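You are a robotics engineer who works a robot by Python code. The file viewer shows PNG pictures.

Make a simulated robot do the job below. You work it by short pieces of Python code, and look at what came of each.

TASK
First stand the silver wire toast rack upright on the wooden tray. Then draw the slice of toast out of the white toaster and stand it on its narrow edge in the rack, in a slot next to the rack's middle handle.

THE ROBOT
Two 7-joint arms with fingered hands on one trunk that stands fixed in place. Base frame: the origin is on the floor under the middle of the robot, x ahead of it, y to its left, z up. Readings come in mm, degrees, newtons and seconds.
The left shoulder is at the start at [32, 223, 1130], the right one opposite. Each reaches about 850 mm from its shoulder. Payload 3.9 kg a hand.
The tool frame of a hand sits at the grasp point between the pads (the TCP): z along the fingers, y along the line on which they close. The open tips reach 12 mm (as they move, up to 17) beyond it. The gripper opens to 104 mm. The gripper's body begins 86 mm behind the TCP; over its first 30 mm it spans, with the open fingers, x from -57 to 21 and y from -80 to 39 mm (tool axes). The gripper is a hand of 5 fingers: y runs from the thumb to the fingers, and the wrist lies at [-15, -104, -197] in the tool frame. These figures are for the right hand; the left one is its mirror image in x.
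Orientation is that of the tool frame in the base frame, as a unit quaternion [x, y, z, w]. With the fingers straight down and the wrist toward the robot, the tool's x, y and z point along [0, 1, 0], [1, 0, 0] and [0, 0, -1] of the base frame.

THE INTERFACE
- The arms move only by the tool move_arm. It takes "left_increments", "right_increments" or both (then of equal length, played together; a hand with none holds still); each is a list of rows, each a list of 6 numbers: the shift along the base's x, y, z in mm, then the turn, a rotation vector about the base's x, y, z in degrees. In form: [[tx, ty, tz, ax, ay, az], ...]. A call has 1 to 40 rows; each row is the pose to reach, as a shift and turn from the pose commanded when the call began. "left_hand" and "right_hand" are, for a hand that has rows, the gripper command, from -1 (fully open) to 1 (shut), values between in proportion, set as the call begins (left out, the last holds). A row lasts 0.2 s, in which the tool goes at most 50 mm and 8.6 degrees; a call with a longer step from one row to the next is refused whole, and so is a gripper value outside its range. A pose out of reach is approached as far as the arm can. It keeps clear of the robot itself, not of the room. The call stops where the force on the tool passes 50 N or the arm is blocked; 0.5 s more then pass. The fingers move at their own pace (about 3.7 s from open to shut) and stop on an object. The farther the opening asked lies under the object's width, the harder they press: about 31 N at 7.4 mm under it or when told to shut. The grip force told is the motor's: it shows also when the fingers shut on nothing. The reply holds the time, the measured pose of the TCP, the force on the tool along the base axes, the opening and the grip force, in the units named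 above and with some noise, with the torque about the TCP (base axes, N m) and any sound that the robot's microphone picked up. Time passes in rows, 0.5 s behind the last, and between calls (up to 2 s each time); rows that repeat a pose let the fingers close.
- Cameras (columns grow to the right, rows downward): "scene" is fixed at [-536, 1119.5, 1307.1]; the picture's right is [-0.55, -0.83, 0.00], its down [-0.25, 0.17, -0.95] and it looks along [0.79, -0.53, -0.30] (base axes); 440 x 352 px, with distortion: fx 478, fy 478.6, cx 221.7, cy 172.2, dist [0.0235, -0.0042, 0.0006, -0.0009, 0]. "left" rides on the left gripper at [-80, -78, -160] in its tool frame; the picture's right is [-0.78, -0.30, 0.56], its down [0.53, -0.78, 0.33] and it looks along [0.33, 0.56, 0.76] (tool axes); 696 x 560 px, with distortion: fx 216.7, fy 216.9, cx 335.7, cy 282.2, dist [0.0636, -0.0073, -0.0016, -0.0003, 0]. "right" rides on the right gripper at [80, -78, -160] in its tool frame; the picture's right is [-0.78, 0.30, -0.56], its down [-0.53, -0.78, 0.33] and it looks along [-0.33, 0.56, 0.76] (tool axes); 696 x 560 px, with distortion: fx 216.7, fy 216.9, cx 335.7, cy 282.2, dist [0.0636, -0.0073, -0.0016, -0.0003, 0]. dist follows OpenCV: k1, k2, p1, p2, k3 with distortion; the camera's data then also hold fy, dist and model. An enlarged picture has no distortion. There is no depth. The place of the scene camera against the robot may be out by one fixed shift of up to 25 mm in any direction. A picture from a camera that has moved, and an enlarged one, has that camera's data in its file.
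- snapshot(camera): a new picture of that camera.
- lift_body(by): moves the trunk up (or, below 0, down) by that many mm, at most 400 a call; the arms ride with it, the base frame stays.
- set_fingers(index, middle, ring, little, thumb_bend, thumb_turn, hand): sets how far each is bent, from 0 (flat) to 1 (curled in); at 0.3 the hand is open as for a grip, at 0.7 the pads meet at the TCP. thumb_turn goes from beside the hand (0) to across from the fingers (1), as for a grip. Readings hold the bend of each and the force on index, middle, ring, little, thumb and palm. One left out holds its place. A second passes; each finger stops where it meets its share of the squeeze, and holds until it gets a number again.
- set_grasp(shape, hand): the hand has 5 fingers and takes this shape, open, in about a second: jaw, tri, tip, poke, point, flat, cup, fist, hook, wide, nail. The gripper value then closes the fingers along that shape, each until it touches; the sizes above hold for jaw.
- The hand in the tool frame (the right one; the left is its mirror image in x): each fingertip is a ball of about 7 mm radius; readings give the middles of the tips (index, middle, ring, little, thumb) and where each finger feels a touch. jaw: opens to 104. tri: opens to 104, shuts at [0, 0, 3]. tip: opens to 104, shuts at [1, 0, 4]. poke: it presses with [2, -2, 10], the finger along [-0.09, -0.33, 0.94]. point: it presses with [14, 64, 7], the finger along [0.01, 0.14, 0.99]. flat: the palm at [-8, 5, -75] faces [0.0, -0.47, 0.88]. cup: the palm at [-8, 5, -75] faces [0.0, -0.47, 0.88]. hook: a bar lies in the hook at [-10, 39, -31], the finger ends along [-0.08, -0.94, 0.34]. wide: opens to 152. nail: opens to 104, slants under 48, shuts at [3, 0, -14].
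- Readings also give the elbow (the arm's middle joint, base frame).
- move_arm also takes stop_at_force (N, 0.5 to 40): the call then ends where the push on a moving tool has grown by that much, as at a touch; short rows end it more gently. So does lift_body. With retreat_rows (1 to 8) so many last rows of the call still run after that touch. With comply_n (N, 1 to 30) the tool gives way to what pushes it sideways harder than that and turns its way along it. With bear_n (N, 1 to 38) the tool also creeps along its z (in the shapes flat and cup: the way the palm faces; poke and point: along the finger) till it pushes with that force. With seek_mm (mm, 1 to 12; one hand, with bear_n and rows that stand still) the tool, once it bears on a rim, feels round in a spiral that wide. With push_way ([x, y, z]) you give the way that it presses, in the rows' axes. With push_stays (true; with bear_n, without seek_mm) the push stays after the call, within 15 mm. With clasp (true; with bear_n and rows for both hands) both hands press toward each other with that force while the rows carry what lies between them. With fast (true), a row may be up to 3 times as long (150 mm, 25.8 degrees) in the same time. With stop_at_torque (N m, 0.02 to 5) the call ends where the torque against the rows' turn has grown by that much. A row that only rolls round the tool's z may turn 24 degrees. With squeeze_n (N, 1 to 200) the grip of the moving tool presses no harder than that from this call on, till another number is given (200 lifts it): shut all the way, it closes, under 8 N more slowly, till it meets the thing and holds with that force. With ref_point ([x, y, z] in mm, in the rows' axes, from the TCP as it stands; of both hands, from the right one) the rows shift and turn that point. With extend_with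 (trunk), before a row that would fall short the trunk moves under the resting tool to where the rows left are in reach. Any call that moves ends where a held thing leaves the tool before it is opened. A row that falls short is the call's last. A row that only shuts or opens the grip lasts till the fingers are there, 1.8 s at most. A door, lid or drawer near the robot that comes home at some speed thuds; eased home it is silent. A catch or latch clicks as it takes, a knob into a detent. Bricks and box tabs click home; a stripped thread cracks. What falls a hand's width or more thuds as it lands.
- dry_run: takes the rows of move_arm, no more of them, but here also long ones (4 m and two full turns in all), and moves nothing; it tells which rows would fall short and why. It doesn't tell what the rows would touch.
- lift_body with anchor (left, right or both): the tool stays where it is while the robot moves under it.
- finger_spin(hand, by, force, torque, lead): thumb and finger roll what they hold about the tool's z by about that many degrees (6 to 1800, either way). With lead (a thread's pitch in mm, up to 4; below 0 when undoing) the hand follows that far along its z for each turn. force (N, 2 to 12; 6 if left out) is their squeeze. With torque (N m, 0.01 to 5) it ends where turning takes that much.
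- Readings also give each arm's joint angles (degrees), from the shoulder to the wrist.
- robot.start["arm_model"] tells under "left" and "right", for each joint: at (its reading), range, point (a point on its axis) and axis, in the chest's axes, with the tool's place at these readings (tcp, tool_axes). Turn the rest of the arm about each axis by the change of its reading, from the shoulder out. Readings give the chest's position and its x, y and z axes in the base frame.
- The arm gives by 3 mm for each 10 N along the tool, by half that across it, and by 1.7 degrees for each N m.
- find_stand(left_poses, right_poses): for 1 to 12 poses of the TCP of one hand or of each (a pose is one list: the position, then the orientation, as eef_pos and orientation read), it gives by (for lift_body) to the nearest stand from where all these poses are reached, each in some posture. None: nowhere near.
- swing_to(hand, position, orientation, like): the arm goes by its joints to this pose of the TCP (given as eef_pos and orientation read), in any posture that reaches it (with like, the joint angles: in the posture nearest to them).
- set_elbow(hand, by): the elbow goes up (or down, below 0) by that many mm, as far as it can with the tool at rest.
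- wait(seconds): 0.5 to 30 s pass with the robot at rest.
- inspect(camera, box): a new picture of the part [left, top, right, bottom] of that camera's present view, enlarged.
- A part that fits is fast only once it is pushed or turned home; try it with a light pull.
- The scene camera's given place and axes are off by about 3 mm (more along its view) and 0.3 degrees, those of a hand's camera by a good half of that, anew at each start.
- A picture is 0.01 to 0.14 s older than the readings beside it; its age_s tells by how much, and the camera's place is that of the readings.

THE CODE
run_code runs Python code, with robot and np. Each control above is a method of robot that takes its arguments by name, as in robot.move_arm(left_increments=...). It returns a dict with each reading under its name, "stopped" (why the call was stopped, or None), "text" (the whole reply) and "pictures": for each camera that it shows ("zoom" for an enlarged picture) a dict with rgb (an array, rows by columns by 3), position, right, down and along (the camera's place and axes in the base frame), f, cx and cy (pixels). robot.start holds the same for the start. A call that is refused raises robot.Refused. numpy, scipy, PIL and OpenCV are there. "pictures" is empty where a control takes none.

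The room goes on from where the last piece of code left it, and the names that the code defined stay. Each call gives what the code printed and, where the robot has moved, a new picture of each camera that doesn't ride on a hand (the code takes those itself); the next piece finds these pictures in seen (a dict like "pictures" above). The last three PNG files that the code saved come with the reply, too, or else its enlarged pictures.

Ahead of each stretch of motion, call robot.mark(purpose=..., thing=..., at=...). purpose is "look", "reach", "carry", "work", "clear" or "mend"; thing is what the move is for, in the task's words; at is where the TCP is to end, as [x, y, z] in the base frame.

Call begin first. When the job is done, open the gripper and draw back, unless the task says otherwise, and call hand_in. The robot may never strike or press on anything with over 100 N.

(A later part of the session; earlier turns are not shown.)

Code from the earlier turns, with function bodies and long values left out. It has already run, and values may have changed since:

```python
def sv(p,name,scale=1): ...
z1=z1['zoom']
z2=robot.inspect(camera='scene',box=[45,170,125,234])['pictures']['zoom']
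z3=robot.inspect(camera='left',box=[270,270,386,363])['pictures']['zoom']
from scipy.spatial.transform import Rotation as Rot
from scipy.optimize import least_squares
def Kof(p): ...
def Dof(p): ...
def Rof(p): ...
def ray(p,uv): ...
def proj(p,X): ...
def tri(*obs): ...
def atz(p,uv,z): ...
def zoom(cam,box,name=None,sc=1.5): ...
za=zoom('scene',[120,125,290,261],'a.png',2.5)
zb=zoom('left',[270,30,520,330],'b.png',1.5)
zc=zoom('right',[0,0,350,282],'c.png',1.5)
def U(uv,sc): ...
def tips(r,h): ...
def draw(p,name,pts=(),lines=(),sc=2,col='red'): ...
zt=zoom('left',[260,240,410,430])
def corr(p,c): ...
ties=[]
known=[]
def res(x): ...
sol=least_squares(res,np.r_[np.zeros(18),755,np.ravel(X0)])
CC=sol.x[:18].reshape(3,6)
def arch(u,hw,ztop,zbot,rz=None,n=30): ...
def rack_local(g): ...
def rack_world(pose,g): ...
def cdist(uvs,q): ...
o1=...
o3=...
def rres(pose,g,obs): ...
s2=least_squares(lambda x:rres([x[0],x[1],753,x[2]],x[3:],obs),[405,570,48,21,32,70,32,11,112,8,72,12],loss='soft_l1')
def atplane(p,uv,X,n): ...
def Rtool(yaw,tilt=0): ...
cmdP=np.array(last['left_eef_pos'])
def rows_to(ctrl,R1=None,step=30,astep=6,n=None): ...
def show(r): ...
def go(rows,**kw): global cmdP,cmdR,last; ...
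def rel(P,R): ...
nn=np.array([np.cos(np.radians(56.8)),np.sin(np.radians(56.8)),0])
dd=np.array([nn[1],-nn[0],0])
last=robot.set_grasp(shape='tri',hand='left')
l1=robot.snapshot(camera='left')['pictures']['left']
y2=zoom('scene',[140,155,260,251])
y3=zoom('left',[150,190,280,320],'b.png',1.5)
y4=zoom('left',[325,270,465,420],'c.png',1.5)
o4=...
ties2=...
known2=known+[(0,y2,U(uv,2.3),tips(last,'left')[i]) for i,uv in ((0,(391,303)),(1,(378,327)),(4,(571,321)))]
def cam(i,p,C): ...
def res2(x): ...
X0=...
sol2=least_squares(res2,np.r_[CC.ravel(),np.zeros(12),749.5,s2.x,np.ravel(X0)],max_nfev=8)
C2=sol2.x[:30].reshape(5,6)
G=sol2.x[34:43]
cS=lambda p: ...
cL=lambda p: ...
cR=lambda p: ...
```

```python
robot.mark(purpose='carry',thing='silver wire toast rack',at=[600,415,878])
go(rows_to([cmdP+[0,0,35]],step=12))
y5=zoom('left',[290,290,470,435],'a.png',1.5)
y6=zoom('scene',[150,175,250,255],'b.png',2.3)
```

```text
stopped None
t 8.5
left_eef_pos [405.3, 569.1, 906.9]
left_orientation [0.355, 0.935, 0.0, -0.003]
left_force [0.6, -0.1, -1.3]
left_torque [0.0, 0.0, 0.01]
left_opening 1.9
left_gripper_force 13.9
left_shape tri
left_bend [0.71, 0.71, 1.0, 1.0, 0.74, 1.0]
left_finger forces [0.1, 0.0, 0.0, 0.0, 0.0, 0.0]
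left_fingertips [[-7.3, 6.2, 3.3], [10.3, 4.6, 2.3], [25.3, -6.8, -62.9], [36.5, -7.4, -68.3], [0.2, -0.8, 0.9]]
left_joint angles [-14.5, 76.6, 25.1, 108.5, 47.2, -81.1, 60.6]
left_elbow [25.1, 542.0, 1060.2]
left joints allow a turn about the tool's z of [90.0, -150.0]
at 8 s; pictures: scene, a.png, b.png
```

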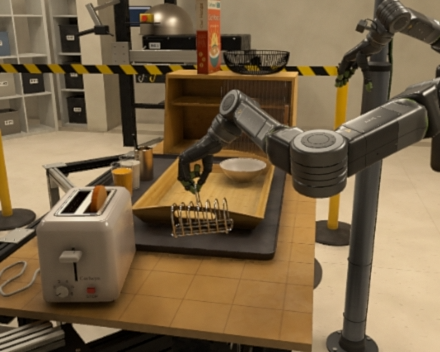

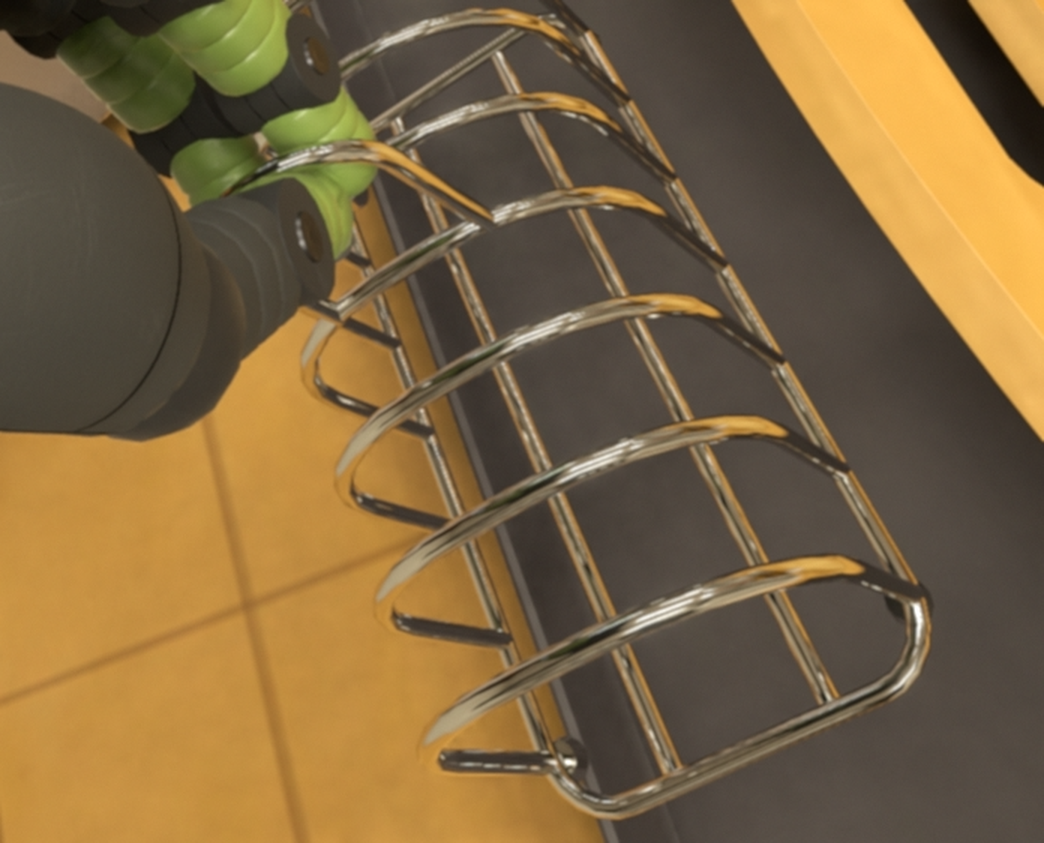

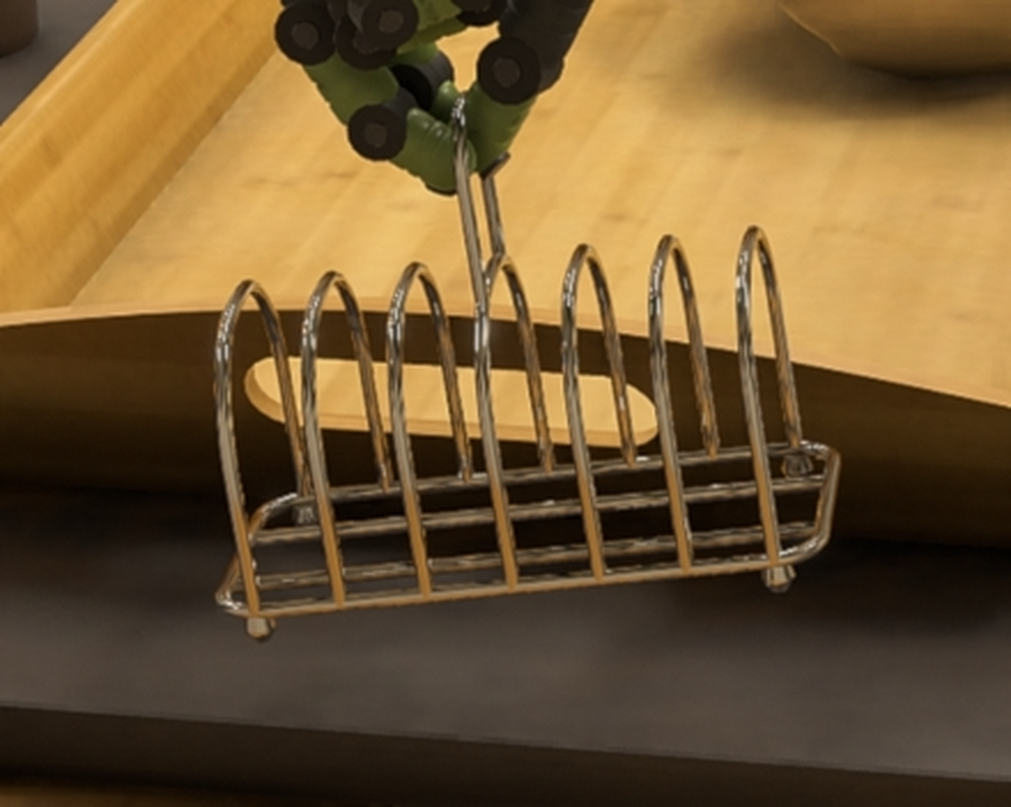

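```python
R1=Rtool(57)*Rot.from_euler('x',-7,degrees=True)
rows=rows_to([[402.6,569.7,1010],[600,415,1010],[600,415,903]],R1,step=28)
print(len(rows),robot.dry_run(left_increments=rows)['text'])
go(rows)
y5=zoom('left',[280,270,490,440],'a.png',1.5)
y6=zoom('scene',[155,135,255,215],'b.png',2.3)
```

```text
21 every row is in reach
left fingertips at the last pose, as now bent (base frame): [[610.0, 415.0, 902.0], [594.0, 424.0, 903.0], [571.0, 415.0, 966.0], [561.0, 420.0, 971.0], [599.0, 413.0, 903.0]]
stopped None
t 13.1
left_eef_pos [599.6, 413.8, 904.7]
left_orientation [0.283, 0.957, 0.057, 0.015]
left_force [-0.1, 0.6, -1.6]
left_torque [-0.02, 0.01, -0.01]
left_opening 0.8
left_gripper_force 14.0
left_shape tri
left_bend [0.71, 0.71, 1.0, 1.0, 0.73, 1.0]
left_finger forces [0.1, 0.0, 0.0, 0.1, 0.0, 0.0]
left_fingertips [[-7.3, 6.2, 3.3], [9.2, 5.1, 3.0], [25.9, -5.0, -66.1], [37.3, -6.1, -69.9], [0.0, 0.4, 1.3]]
left_joint angles [-57.6, 141.9, 34.7, 84.1, 69.8, -64.0, 108.8]
left_elbow [272.9, 413.3, 1238.6]
left joints allow a turn about the tool's z of [60.0, -20.0]
at 13 s; pictures: scene, a.png, b.png
```

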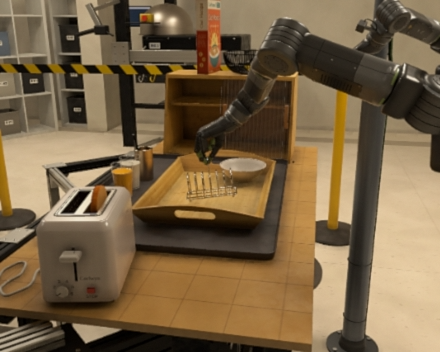

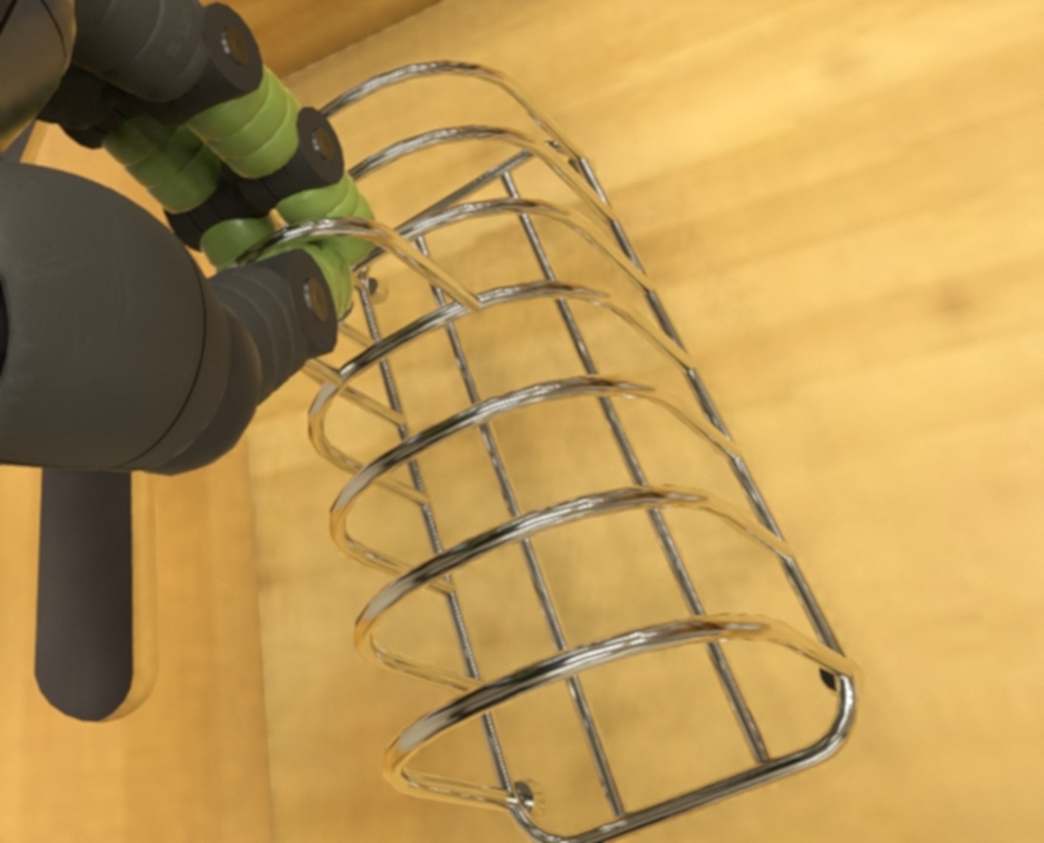

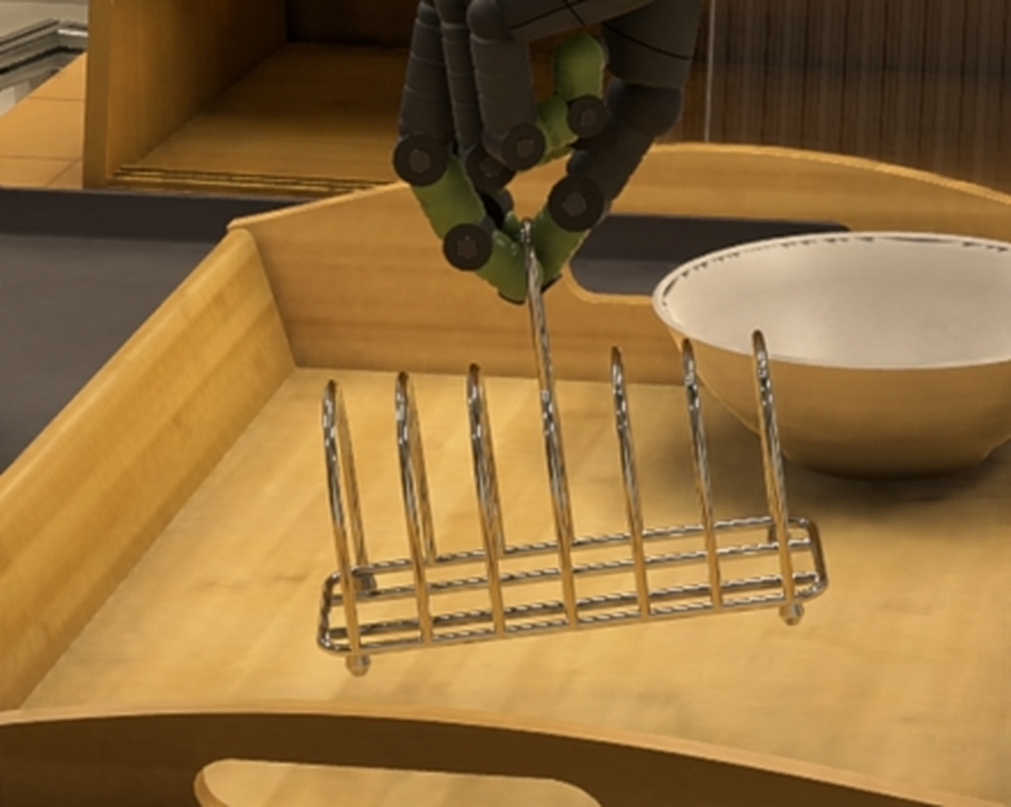

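```python
def rack_world(pose,g):
    R=Rot.from_euler('z',pose[3],degrees=True)
    if len(pose)>4: R=R*Rot.from_euler('yx',pose[4:6],degrees=True)
    return {k:v@R.as_matrix().T+np.array(pose[:3]) for k,v in rack_local(g).items()}
o6={'h1':[(331,385),(344,570)],'h2':[(402,376),(420,590)],'h3':[(474,368),(494,590)],'h5':[(616,351),(641,590)],'h6':[(687,343),(714,580)],'h7':[(758,335),(786,560)],'handle':[(526,224),(538,320)],'front':[(460,637),(680,610)],'back':[(470,556),(680,529)],'end7':[(820,555)],'end1':[(326,610)]}
o5={'h7':[(395,765),(480,702),(600,652),(720,628),(450,795)],'h6':[(365,625),(460,553),(580,510),(680,496)],'h5':[(340,510),(430,437),(540,393),(620,386)],'h4':[(320,405),(420,327),(540,291)],'h3':[(450,215),(520,205)],'h2':[(400,150),(480,133)],'h1':[(370,88),(450,68)],'handle':[(280,238),(340,227),(440,277)],'rb':[(580,350),(740,705)],'rf':[(500,470),(600,760)],'end7':[(690,795)],'back':[(815,610),(620,235)],'front':[(465,650),(385,370)],'end1':[(470,187)]}
ob=[(cS(y6),o6,2.3),(cL(y5),o5,1.5)]
s3=least_squares(lambda x:rres(x,G,ob),[593,405,793,57,-6.5,0]); print(s3.x,np.sqrt(np.mean(s3.fun**2)))
W=rack_world(s3.x,G); print(W['handle'][15],W['front'],W['back'])
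# tray floor corner, seen now and earlier
print(tri((cS(y6),U((296,368),2.3)),(cL(zb),U((394,281),1.5)),(cR(zc),U((692,389),1.5))))
l2=robot.snapshot(camera='left')['pictures']['left']; sv(l2,'a.png',1.5)
print(tri((cL(l1),U((917,643),1.5)),(cL(zt),U((814,203),1.5))))
```

```text
[591.3  407.04 798.08  58.28   5.68   0.98] 0.4729769996572987
[598.51 416.51 917.15] [[527.56 371.56 814.23]
 [595.29 481.57 801.38]] [[588.52 333.88 813.01]
 [656.26 443.89 800.15]]
(array([951.84, 299.23, 762.67]), [1.7, 1.4, 2.3])
(array([411.16, 391.87, 763.44]), [0.9, 0.9])
at 13 s; pictures: a.png
```

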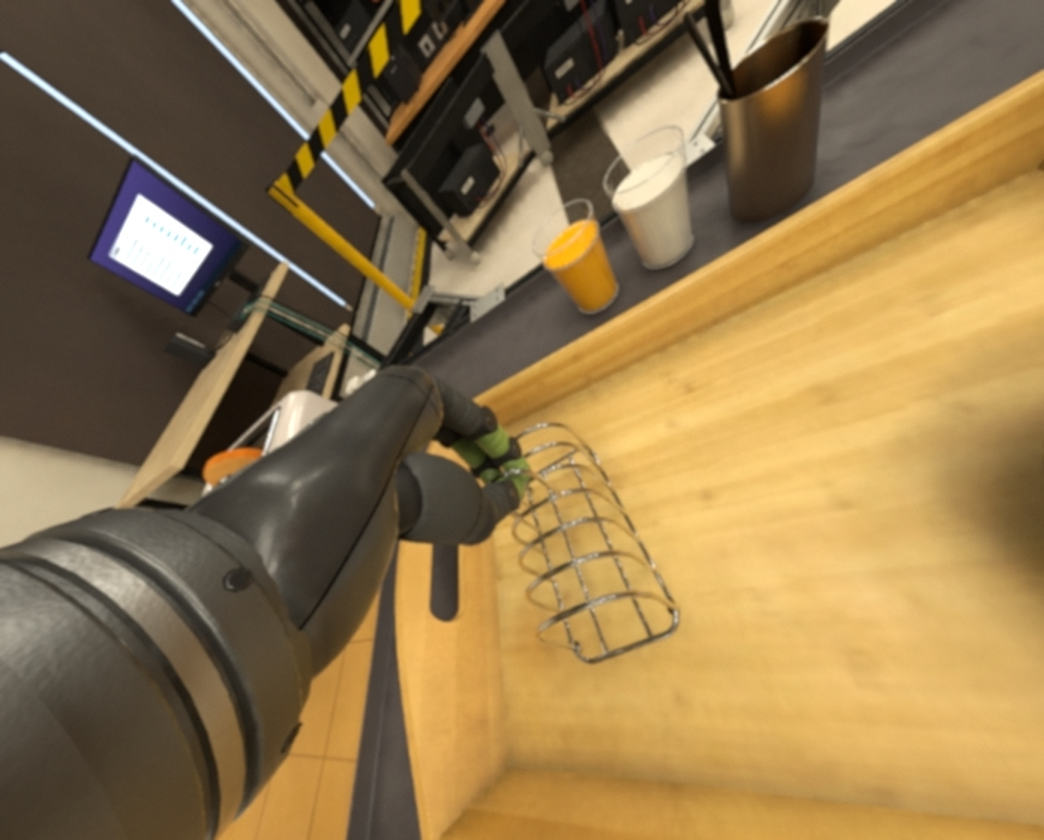

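```python
rows=[[0,0,z,0,0,0] for z in (-3,-8,-13,-18,-23,-27,-30)]+[[-1.5,-2.5,-32.5,0,0,0],[-3.2,-5,-34.5,0,0,0],[-4.8,-7.5,-36.5,0,0,0],[-6,-9.3,-38.5,0,0,0]]
print(robot.dry_run(left_increments=rows)['text'])
go(rows,stop_at_force=5)
y5=zoom('left',[280,270,490,440],'a.png',1.5)
y6=zoom('scene',[160,145,260,225],'b.png',2.3)
```

```text
every row is in reach
left fingertips at the last pose, as now bent (base frame): [[604.0, 405.0, 864.0], [589.0, 414.0, 864.0], [566.0, 407.0, 931.0], [555.0, 412.0, 935.0], [594.0, 405.0, 865.0]]
stopped None
t 15.8
left_eef_pos [593.4, 405.0, 865.4]
left_orientation [0.283, 0.957, 0.058, 0.015]
left_force [0.2, 1.2, 0.4]
left_torque [0.01, 0.01, 0.0]
left_opening 0.7
left_gripper_force 14.7
left_shape tri
left_bend [0.71, 0.71, 1.0, 1.0, 0.73, 1.0]
left_finger forces [0.0, 0.0, 0.0, 0.0, 0.1, 0.0]
left_fingertips [[-7.3, 6.2, 3.3], [9.2, 5.1, 3.0], [25.9, -5.0, -66.1], [37.3, -6.1, -69.9], [0.0, 0.4, 1.3]]
left_joint angles [-61.8, 143.1, 34.0, 85.0, 66.6, -62.6, 114.7]
left_elbow [282.7, 409.7, 1225.0]
left joints allow a turn about the tool's z of [60.0, -10.0]
at 16 s; pictures: scene, a.png, b.png
```

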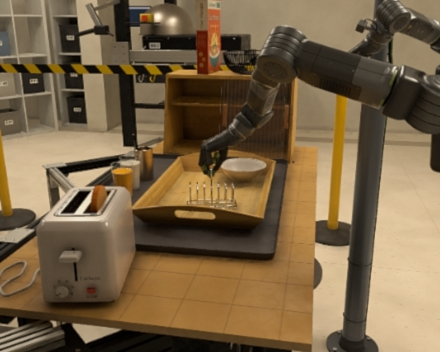

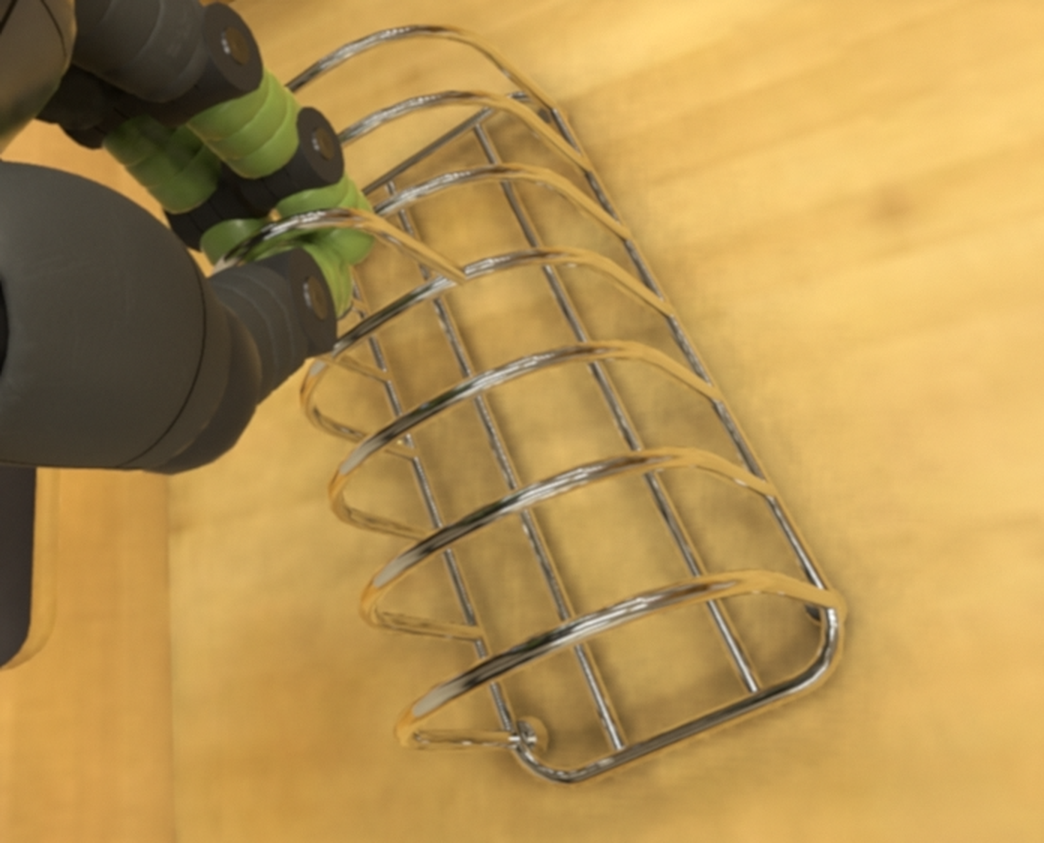

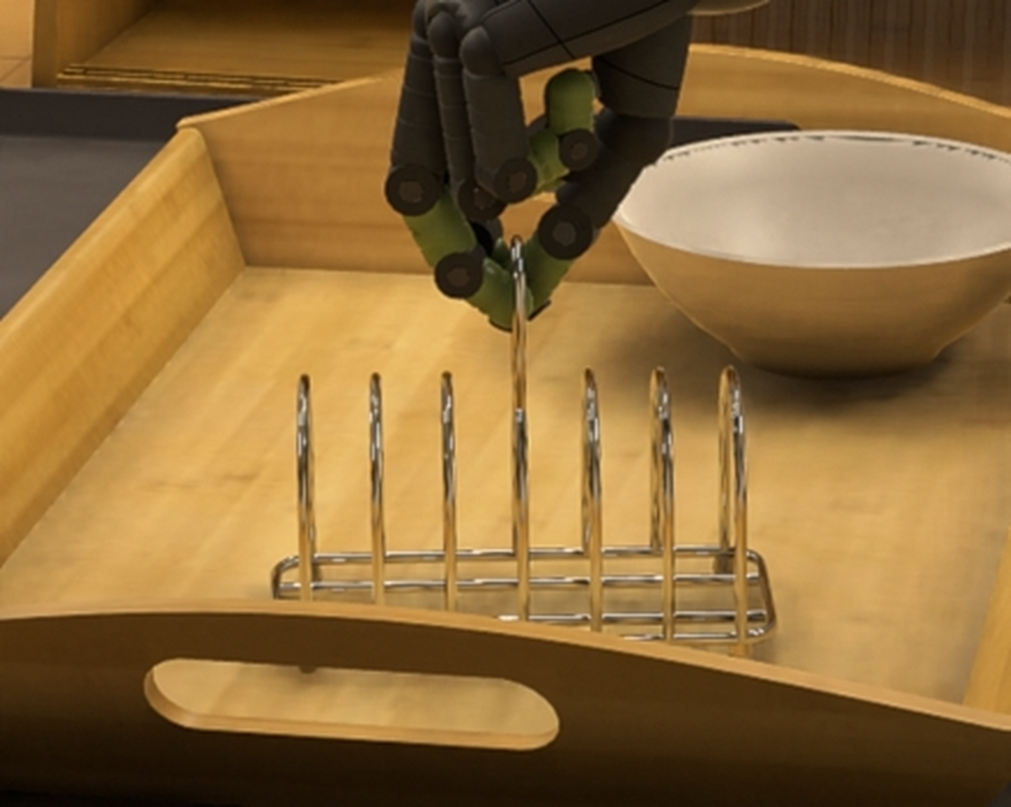

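```python
o6={'h1':[(304,379),(307,580)],'h2':[(375,377),(378,590)],'h3':[(446,376),(450,590)],'h5':[(588,373),(596,600)],'h6':[(659,372),(669,600)],'h7':[(730,371),(741,600),(724,520)],'handle':[(516,240),(519,350)],'front':[(700,636)],'back':[(410,555),(690,550)],'rb':[(410,583),(690,578)],'rf':[(630,617)],'end7':[(767,590)],'end1':[(276,580)]}
o5={'h7':[(410,720),(490,667),(610,615),(730,582),(460,740)],'h6':[(375,590),(460,528),(580,478),(680,458)],'h5':[(340,480),(430,408),(540,362),(620,349)],'h4':[(310,380),(420,293),(530,258)],'h3':[(420,188),(500,172)],'h2':[(380,116),(460,97)],'h1':[(340,55),(420,32)],'handle':[(260,238),(330,217),(430,256)],'rb':[(570,315),(735,655)],'rf':[(495,445),(600,700)],'end7':[(690,727)],'back':[(795,545),(610,205)],'front':[(465,600),(380,355)],'end1':[(430,150)]}
ob=[(cS(y6),o6,2.3),(cL(y5),o5,1.5)]
s3=least_squares(lambda x:rres(x,G,ob),[593,405,761,57,0,0]); print(s3.x,np.sqrt(np.mean(s3.fun**2)))
s3=least_squares(lambda x:rres(x,G,ob),[593,405,761,57]); print(s3.x,np.sqrt(np.mean(s3.fun**2))); rack1=s3.x
def toast_outline(x,off=0):
    cx,cy,zt,a,b,n,lean=x[:7]; t=np.linspace(-.0,np.pi,60)
    u=a*np.sign(np.cos(t))*np.abs(np.cos(t))**(2/n); v=b*np.abs(np.sin(t))**(2/n)-b
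    u=np.r_[a,u,-a]; v=np.r_[-b-30,v,-b-30]
    return np.array([cx,cy,zt])+np.outer(u,dd)+np.outer(v,np.array([0,0,1])+np.tan(np.radians(lean))*nn)+off*nn
tA=[(310,490),(325,445),(375,393),(450,358),(540,341),(600,347),(315,550),(345,590)]
tB=[(570,440),(573,340),(590,250),(615,190),(637,170),(665,200),(682,280)]
tA2=[(347,374),(425,324),(532,300),(605,313)]; tB2=[(500,440),(504,330),(522,250),(545,190),(570,169)]
def tres(x):
    r=[]
    for p,L,sc,off in ((cam(3,y3,C2),tA,1.5,0),(cS(z2),tB,2,0),(cam(3,y3,C2),tA2,1.5,x[7]),(cS(z2),tB2,2,x[7])):
        W=toast_outline(x,off); uv=proj(p,W); dep=np.linalg.norm(W.mean(0)-p['position'])
        r+=[cdist(uv,np.array(U(q,sc)))/p['f']*dep for q in L]
    return np.array(r)
s4=least_squares(tres,[405,802,958,48,38,2.2,0,13]); print(s4.x,np.sqrt(np.mean(s4.fun**2)))
```

```text
[593.59 406.67 761.09  58.72  -0.11  -0.08] 0.40875517672199546
[593.53 406.58 761.04  58.69] 0.41408960665502786
[404.56 801.94 958.68  45.24  36.01   1.86  -1.64  13.71] 0.4821549312016607
at 16 s; pictures: none, as the robot has not moved
```

```python
Tc=np.array([408.3,807.7,0]); Pg=Tc-17*dd+[0,0,946]
seq=[([594,406,950],58),(Pg+[0,0,60],56.8),(Pg,56.8),(Pg+[0,0,120],56.8),([575,430,980],58.7),([575,430,850],58.7)]
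print(robot.dry_run(left_increments=[rel(p,Rtool(y)) for p,y in seq])['text'])
robot.mark(purpose='clear',thing='silver wire toast rack',at=[594,406,915])
go([[0]*6],left_hand=0.2)
print(last['left_opening'])
if last['left_opening']>30:
    robot.mark(purpose='reach',thing='slice of toast',at=list(map(float,Pg)))
    rows=rows_to([cmdP+[0,0,60],[cmdP[0]-10,cmdP[1]+20,1020],Pg+[0,0,85],Pg+[0,0,38]],Rtool(56.8),step=42)
    print(len(rows),robot.dry_run(left_increments=rows)['text'])
    go(rows)
    y7=zoom('left',[260,260,470,430],'a.png',1.5)
    y8=zoom('scene',[40,150,140,230],'b.png',2.3)
    y9=zoom('scene',[170,155,250,219]); draw(cS(y9),'c.png',lines=rack_world(rack1,G).values(),sc=2.3)
```

```text
every row is in reach
left fingertips at the last pose, as now bent (base frame): [[584.0, 430.0, 848.0], [569.0, 438.0, 848.0], [551.0, 437.0, 917.0], [540.0, 443.0, 921.0], [575.0, 429.0, 850.0]]
stopped None
t 17.1
left_eef_pos [593.3, 404.7, 865.2]
left_orientation [0.283, 0.957, 0.057, 0.015]
left_force [-0.2, 0.2, 0.3]
left_mean force [-0.11, 0.16, 0.34]
left_torque [0.01, -0.02, -0.04]
left_opening 40.4
left_gripper_force 0.0
left_shape tri
left_bend [0.54, 0.54, 0.95, 0.96, 0.55, 1.0]
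left_finger forces [0.0, 0.0, 0.0, 0.0, 0.0, 0.0]
left_fingertips [[-8.4, 28.7, 3.8], [8.7, 27.2, 3.6], [25.3, -7.3, -54.9], [36.4, -7.6, -62.4], [-0.1, -29.0, 3.7]]
left_joint angles [-61.8, 143.1, 34.0, 85.0, 66.6, -62.5, 114.7]
left_elbow [282.7, 409.7, 1225.0]
left joints allow a turn about the tool's z of [60.0, -10.0]
40.4
21 every row is in reach
left fingertips at the last pose, as now bent (base frame): [[416.0, 835.0, 981.0], [401.0, 844.0, 981.0], [369.0, 823.0, 1040.0], [359.0, 829.0, 1047.0], [378.0, 791.0, 982.0]]
stopped None
t 22.5
left_eef_pos [394.5, 817.5, 985.8]
left_orientation [0.286, 0.958, -0.001, 0.0]
left_force [0.0, 0.0, -1.0]
left_torque [0.02, 0.02, 0.02]
left_opening 40.5
left_gripper_force 0.0
left_shape tri
left_bend [0.54, 0.54, 0.95, 0.96, 0.55, 1.0]
left_finger forces [0.1, 0.0, 0.0, 0.0, 0.1, 0.0]
left_fingertips [[-8.4, 28.7, 3.8], [8.7, 27.2, 3.6], [25.3, -7.3, -54.9], [36.8, -8.0, -62.1], [-0.1, -29.0, 3.7]]
left_joint angles [-31.1, 101.9, 27.3, 48.0, 87.6, -55.9, 25.7]
left_elbow [94.2, 541.0, 1181.3]
left joints allow a turn about the tool's z of [30.0, -50.0]
at 22 s; pictures: scene, a.png, b.png, c.png
```

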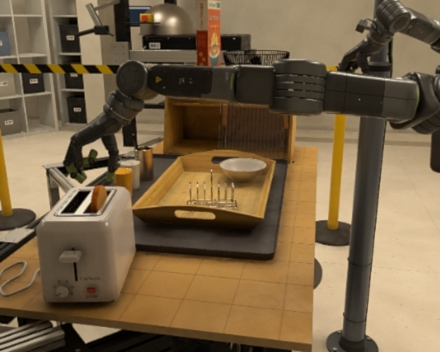

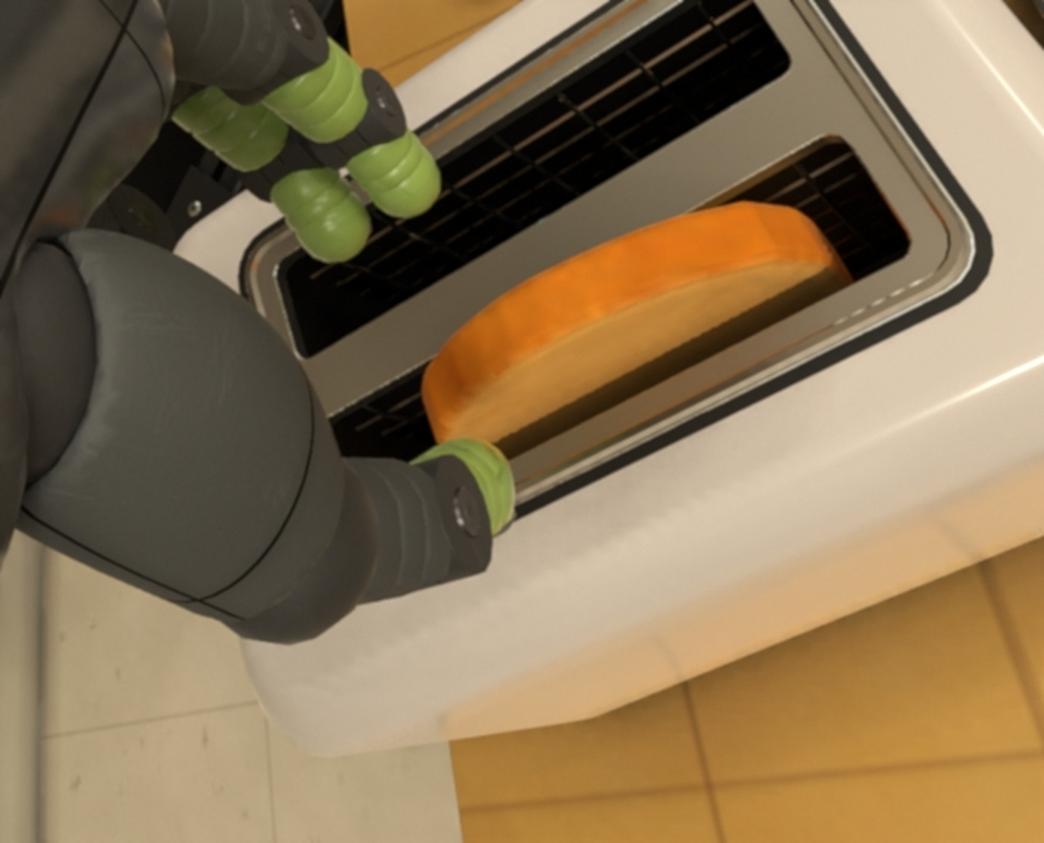

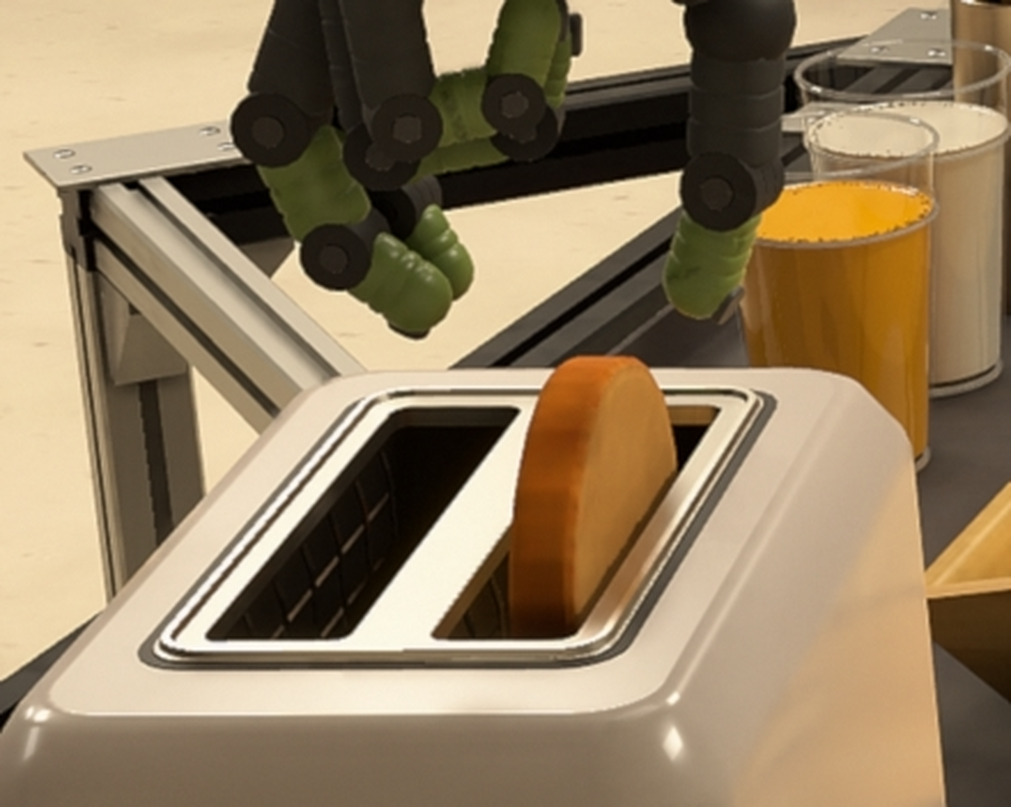

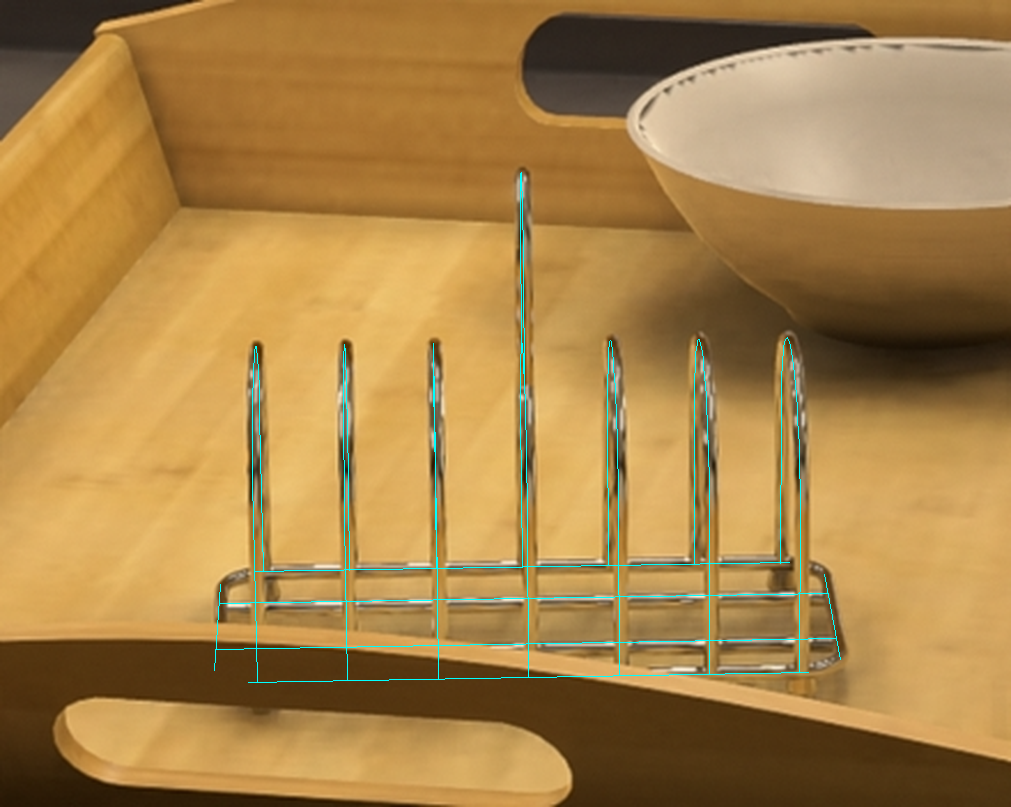

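```python
tC=[(458,420),(500,378),(570,333),(650,300),(730,270),(790,260)]; tC2=[(424,378),(470,320),(540,273),(620,236),(690,212),(750,202)]
def tres(x):
    r=[]
    for p,L,sc,off in ((cam(3,y3,C2),tA,1.5,0),(cS(z2),tB,2,0),(cam(3,y3,C2),tA2,1.5,x[7]),(cS(z2),tB2,2,x[7]),(cL(y7),tC,1.5,0),(cL(y7),tC2,1.5,x[7])):
        W=toast_outline(x,off); uv=proj(p,W); dep=np.linalg.norm(W.mean(0)-p['position'])
        r+=[cdist(uv,np.array(U(q,sc)))/p['f']*dep for q in L]
    return np.array(r)
s5=least_squares(tres,s4.x); print(s5.x,np.sqrt(np.mean(s5.fun**2)))
Ls=[toast_outline(s5.x),toast_outline(s5.x,s5.x[7])]
draw(cL(y7),'a.png',tips(last,'left'),Ls,sc=1.5); draw(cS(y8),'b.png',tips(last,'left'),Ls,sc=2.3)
for a,b in (((205,639),(268,262)),((350,638),(303,360)),((521,406),(793,66)),((724,405),(914,253))): print(tri((cS(y8),U(a,2.3)),(cL(y7),U(b,1.5))))
```

```text
[404.75 802.78 958.4   45.66  36.88   1.9   -0.08  13.65] 0.5605043778957848
(array([377.95, 900.5 , 929.61]), [1.9, 1.9])
(array([363.26, 875.92, 928.71]), [1.2, 1.2])
(array([476.1 , 801.46, 928.59]), [0.5, 0.5])
(array([450.49, 763.72, 928.75]), [0.4, 0.4])
at 22 s; pictures: a.png, b.png
```

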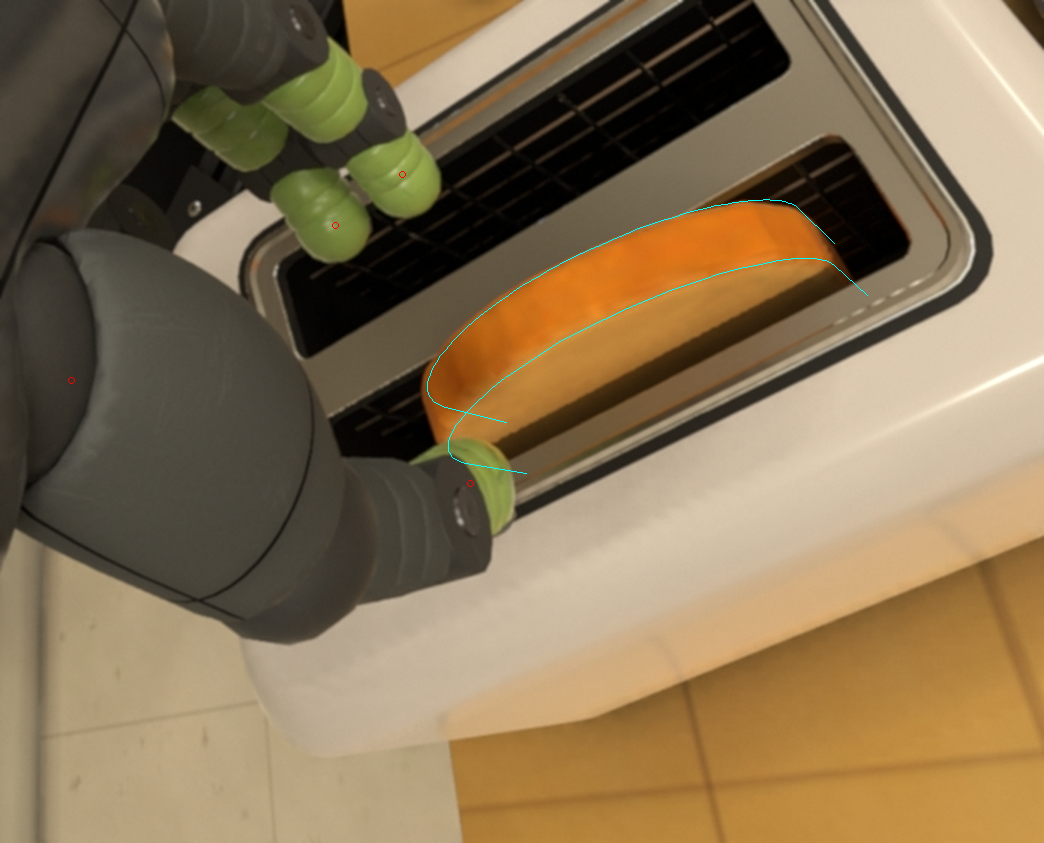

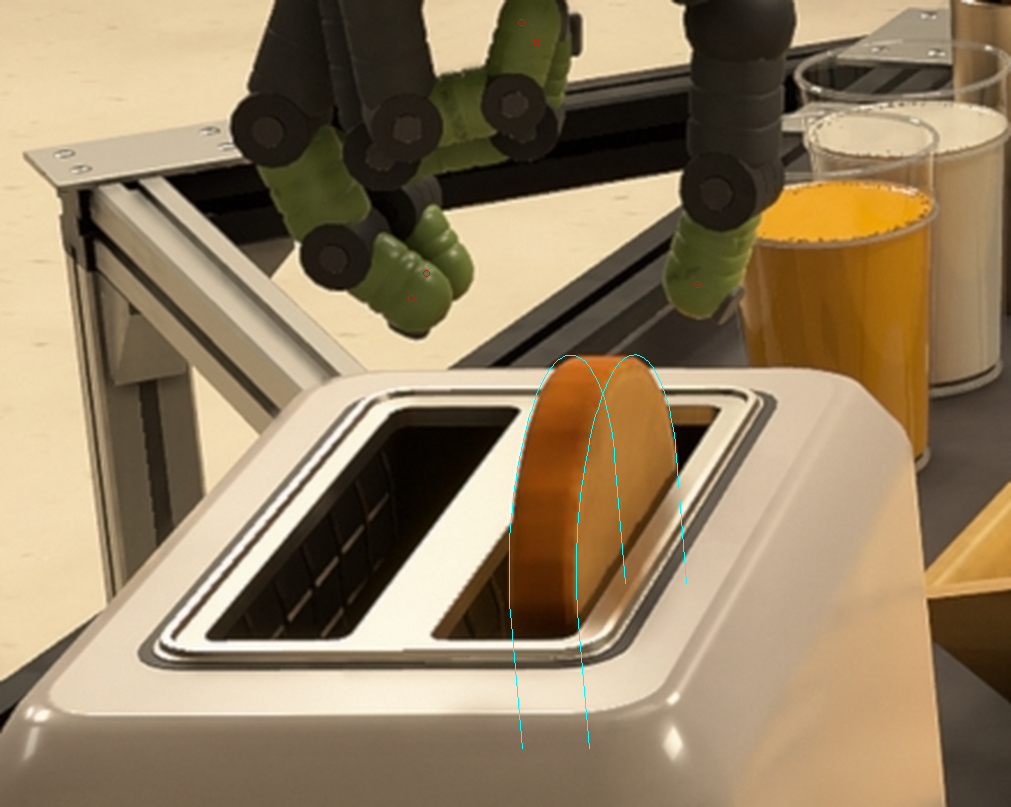

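```python
go(rows_to([cmdP+[0,0.6,-39.5]],step=16),left_hand=0.38,squeeze_n=12)
go([[0]*6],left_hand=1,squeeze_n=12)
y7=zoom('left',[260,260,470,430],'a.png',1.5)
y8=zoom('scene',[40,150,140,230],'b.png',2.3)
```

```text
stopped None
t 23.7
left_eef_pos [393.6, 816.7, 945.4]
left_orientation [0.285, 0.959, -0.001, -0.001]
left_force [0.1, 0.0, 0.3]
left_torque [-0.03, 0.03, -0.04]
left_opening 32.6
left_gripper_force 0.0
left_shape tri
left_bend [0.58, 0.58, 0.95, 0.96, 0.57, 1.0]
left_finger forces [0.0, 0.1, 0.0, 0.1, 0.0, 0.0]
left_fingertips [[-9.2, 23.1, 3.8], [8.7, 23.2, 4.4], [25.2, -6.6, -55.6], [36.3, -7.4, -61.5], [0.4, -24.5, 2.5]]
left_joint angles [-36.0, 100.6, 26.2, 49.4, 89.0, -50.5, 28.0]
left_elbow [89.2, 541.0, 1168.9]
left joints allow a turn about the tool's z of [30.0, -50.0]
stopped None
t 26.1
left_eef_pos [393.8, 816.8, 945.8]
left_orientation [0.286, 0.958, -0.001, -0.001]
left_force [-0.4, 0.1, 0.0]
left_mean force [-0.03, 0.28, 0.42]
left_torque [-0.02, 0.03, 0.01]
left_opening 0.1
left_gripper_force 11.9
left_shape tri
left_bend [0.7, 0.7, 0.99, 1.0, 0.7, 1.0]
left_finger forces [0.0, 0.0, 0.0, 0.0, 0.0, 0.0]
left_fingertips [[-9.1, 4.7, 3.6], [7.9, 4.6, 5.1], [25.2, -7.2, -62.0], [35.4, -8.3, -67.3], [-0.2, -9.2, 3.9]]
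left_joint angles [-36.0, 100.6, 26.2, 49.4, 89.0, -50.4, 28.0]
left_elbow [89.2, 541.0, 1168.9]
left joints allow a turn about the tool's z of [30.0, -50.0]
at 26 s; pictures: scene, a.png, b.png
```

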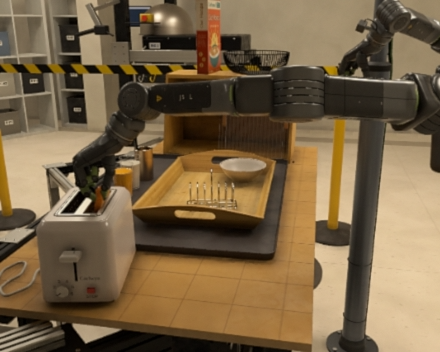

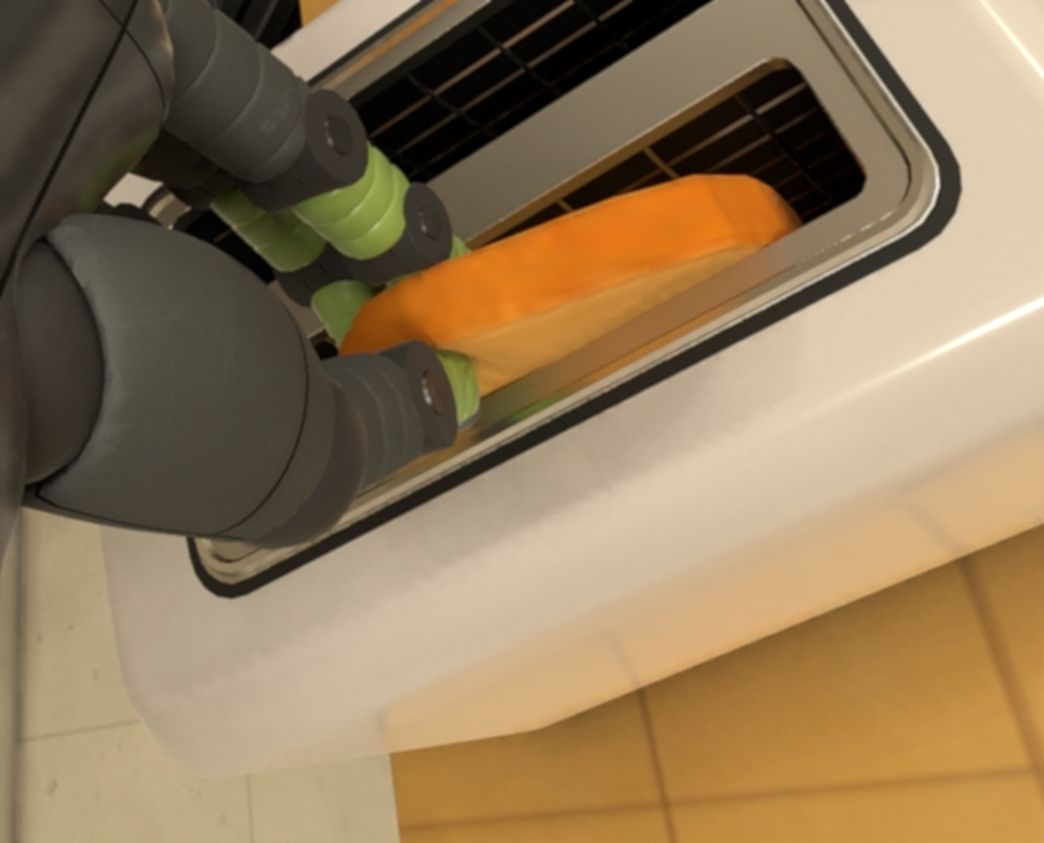

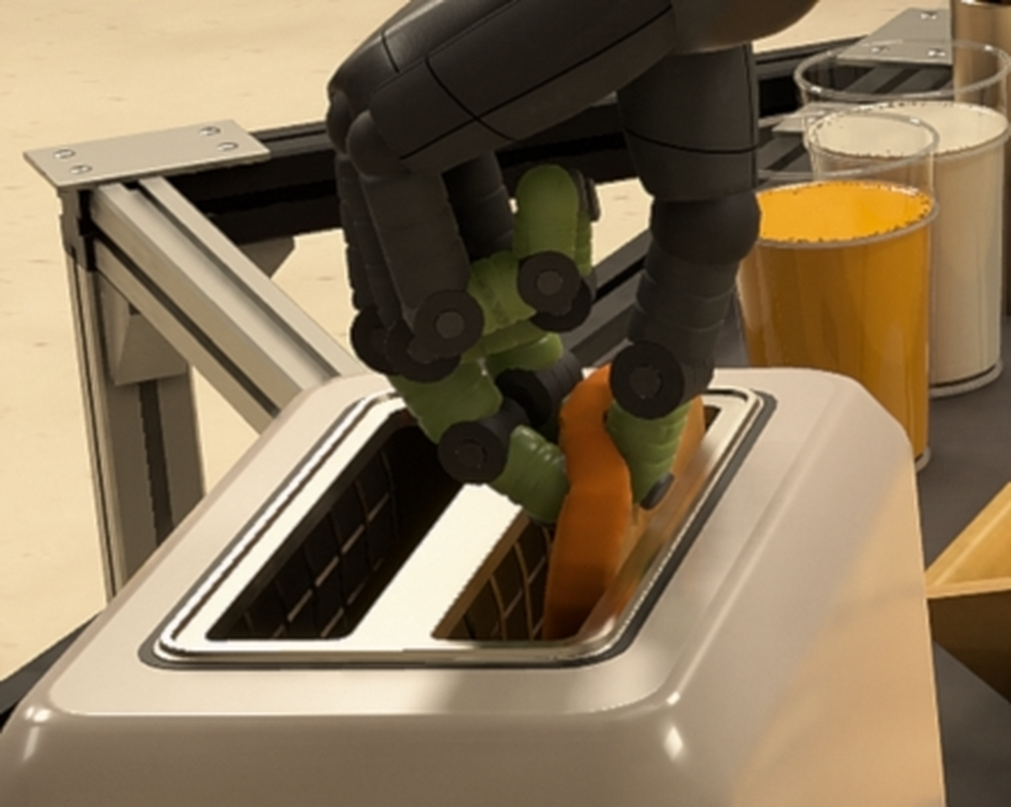

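```python
print(last['text'])
ya=zoom('scene',[72,175,122,215],'a.png',2.3)
yb=zoom('left',[310,280,430,376],'b.png',1.5)
```

```text
t: 26.1
left_eef_pos: [393.8, 816.8, 945.8]
left_orientation: [0.286, 0.958, -0.001, -0.001]
left_force: [-0.4, 0.1, 0.0]
left_mean force: [-0.03, 0.28, 0.42]
left_torque: [-0.02, 0.03, 0.01]
left_opening: 0.1
left_gripper_force: 11.9
left_shape: tri
left_bend: [0.7, 0.7, 0.99, 1.0, 0.7, 1.0]
left_finger forces: [0.0, 0.0, 0.0, 0.0, 0.0, 0.0]
left_fingertips: [[-9.1, 4.7, 3.6], [7.9, 4.6, 5.1], [25.2, -7.2, -62.0], [35.4, -8.3, -67.3], [-0.2, -9.2, 3.9]]
left_joint angles: [-36.0, 100.6, 26.2, 49.4, 89.0, -50.4, 28.0]
left_elbow: [89.2, 541.0, 1168.9]
right_eef_pos: [436.1, 4.5, 1107.3]
right_orientation: [0.707, 0.707, -0.001, 0.0]
right_force: [0.2, -0.2, 0.1]
right_mean force: [-0.05, -0.2, -0.05]
right_torque: [-0.02, -0.01, -0.02]
right_opening: 103.9
right_gripper_force: 0.0
right_shape: jaw
right_bend: [0.3, 0.3, 0.3, 0.3, 0.3, 0.97]
right_finger forces: [0.1, 0.1, 0.0, 0.0, 0.0, 0.1]
right_fingertips: [[5.4, 58.4, 2.7], [-10.9, 57.9, 4.5], [-27.9, 58.8, 0.3], [-44.4, 57.0, -18.9], [0.2, -59.0, 3.2]]
right_joint angles: [111.8, 18.3, -75.7, 107.5, -105.6, 102.7, -94.9]
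right_elbow: [334.5, -309.1, 1229.7]
left joints allow a turn about the tool's z of: [30.0, -50.0]
trunk travel left (down, up): [-248.0, 144.0]
chest position: [-7.7, 2.6, 1132.1]
chest axes: [[0.9971, -0.0002, -0.0767], [0.0, 1.0, -0.0027], [0.0767, 0.0027, 0.997]]
at 26 s; pictures: a.png, b.png
```

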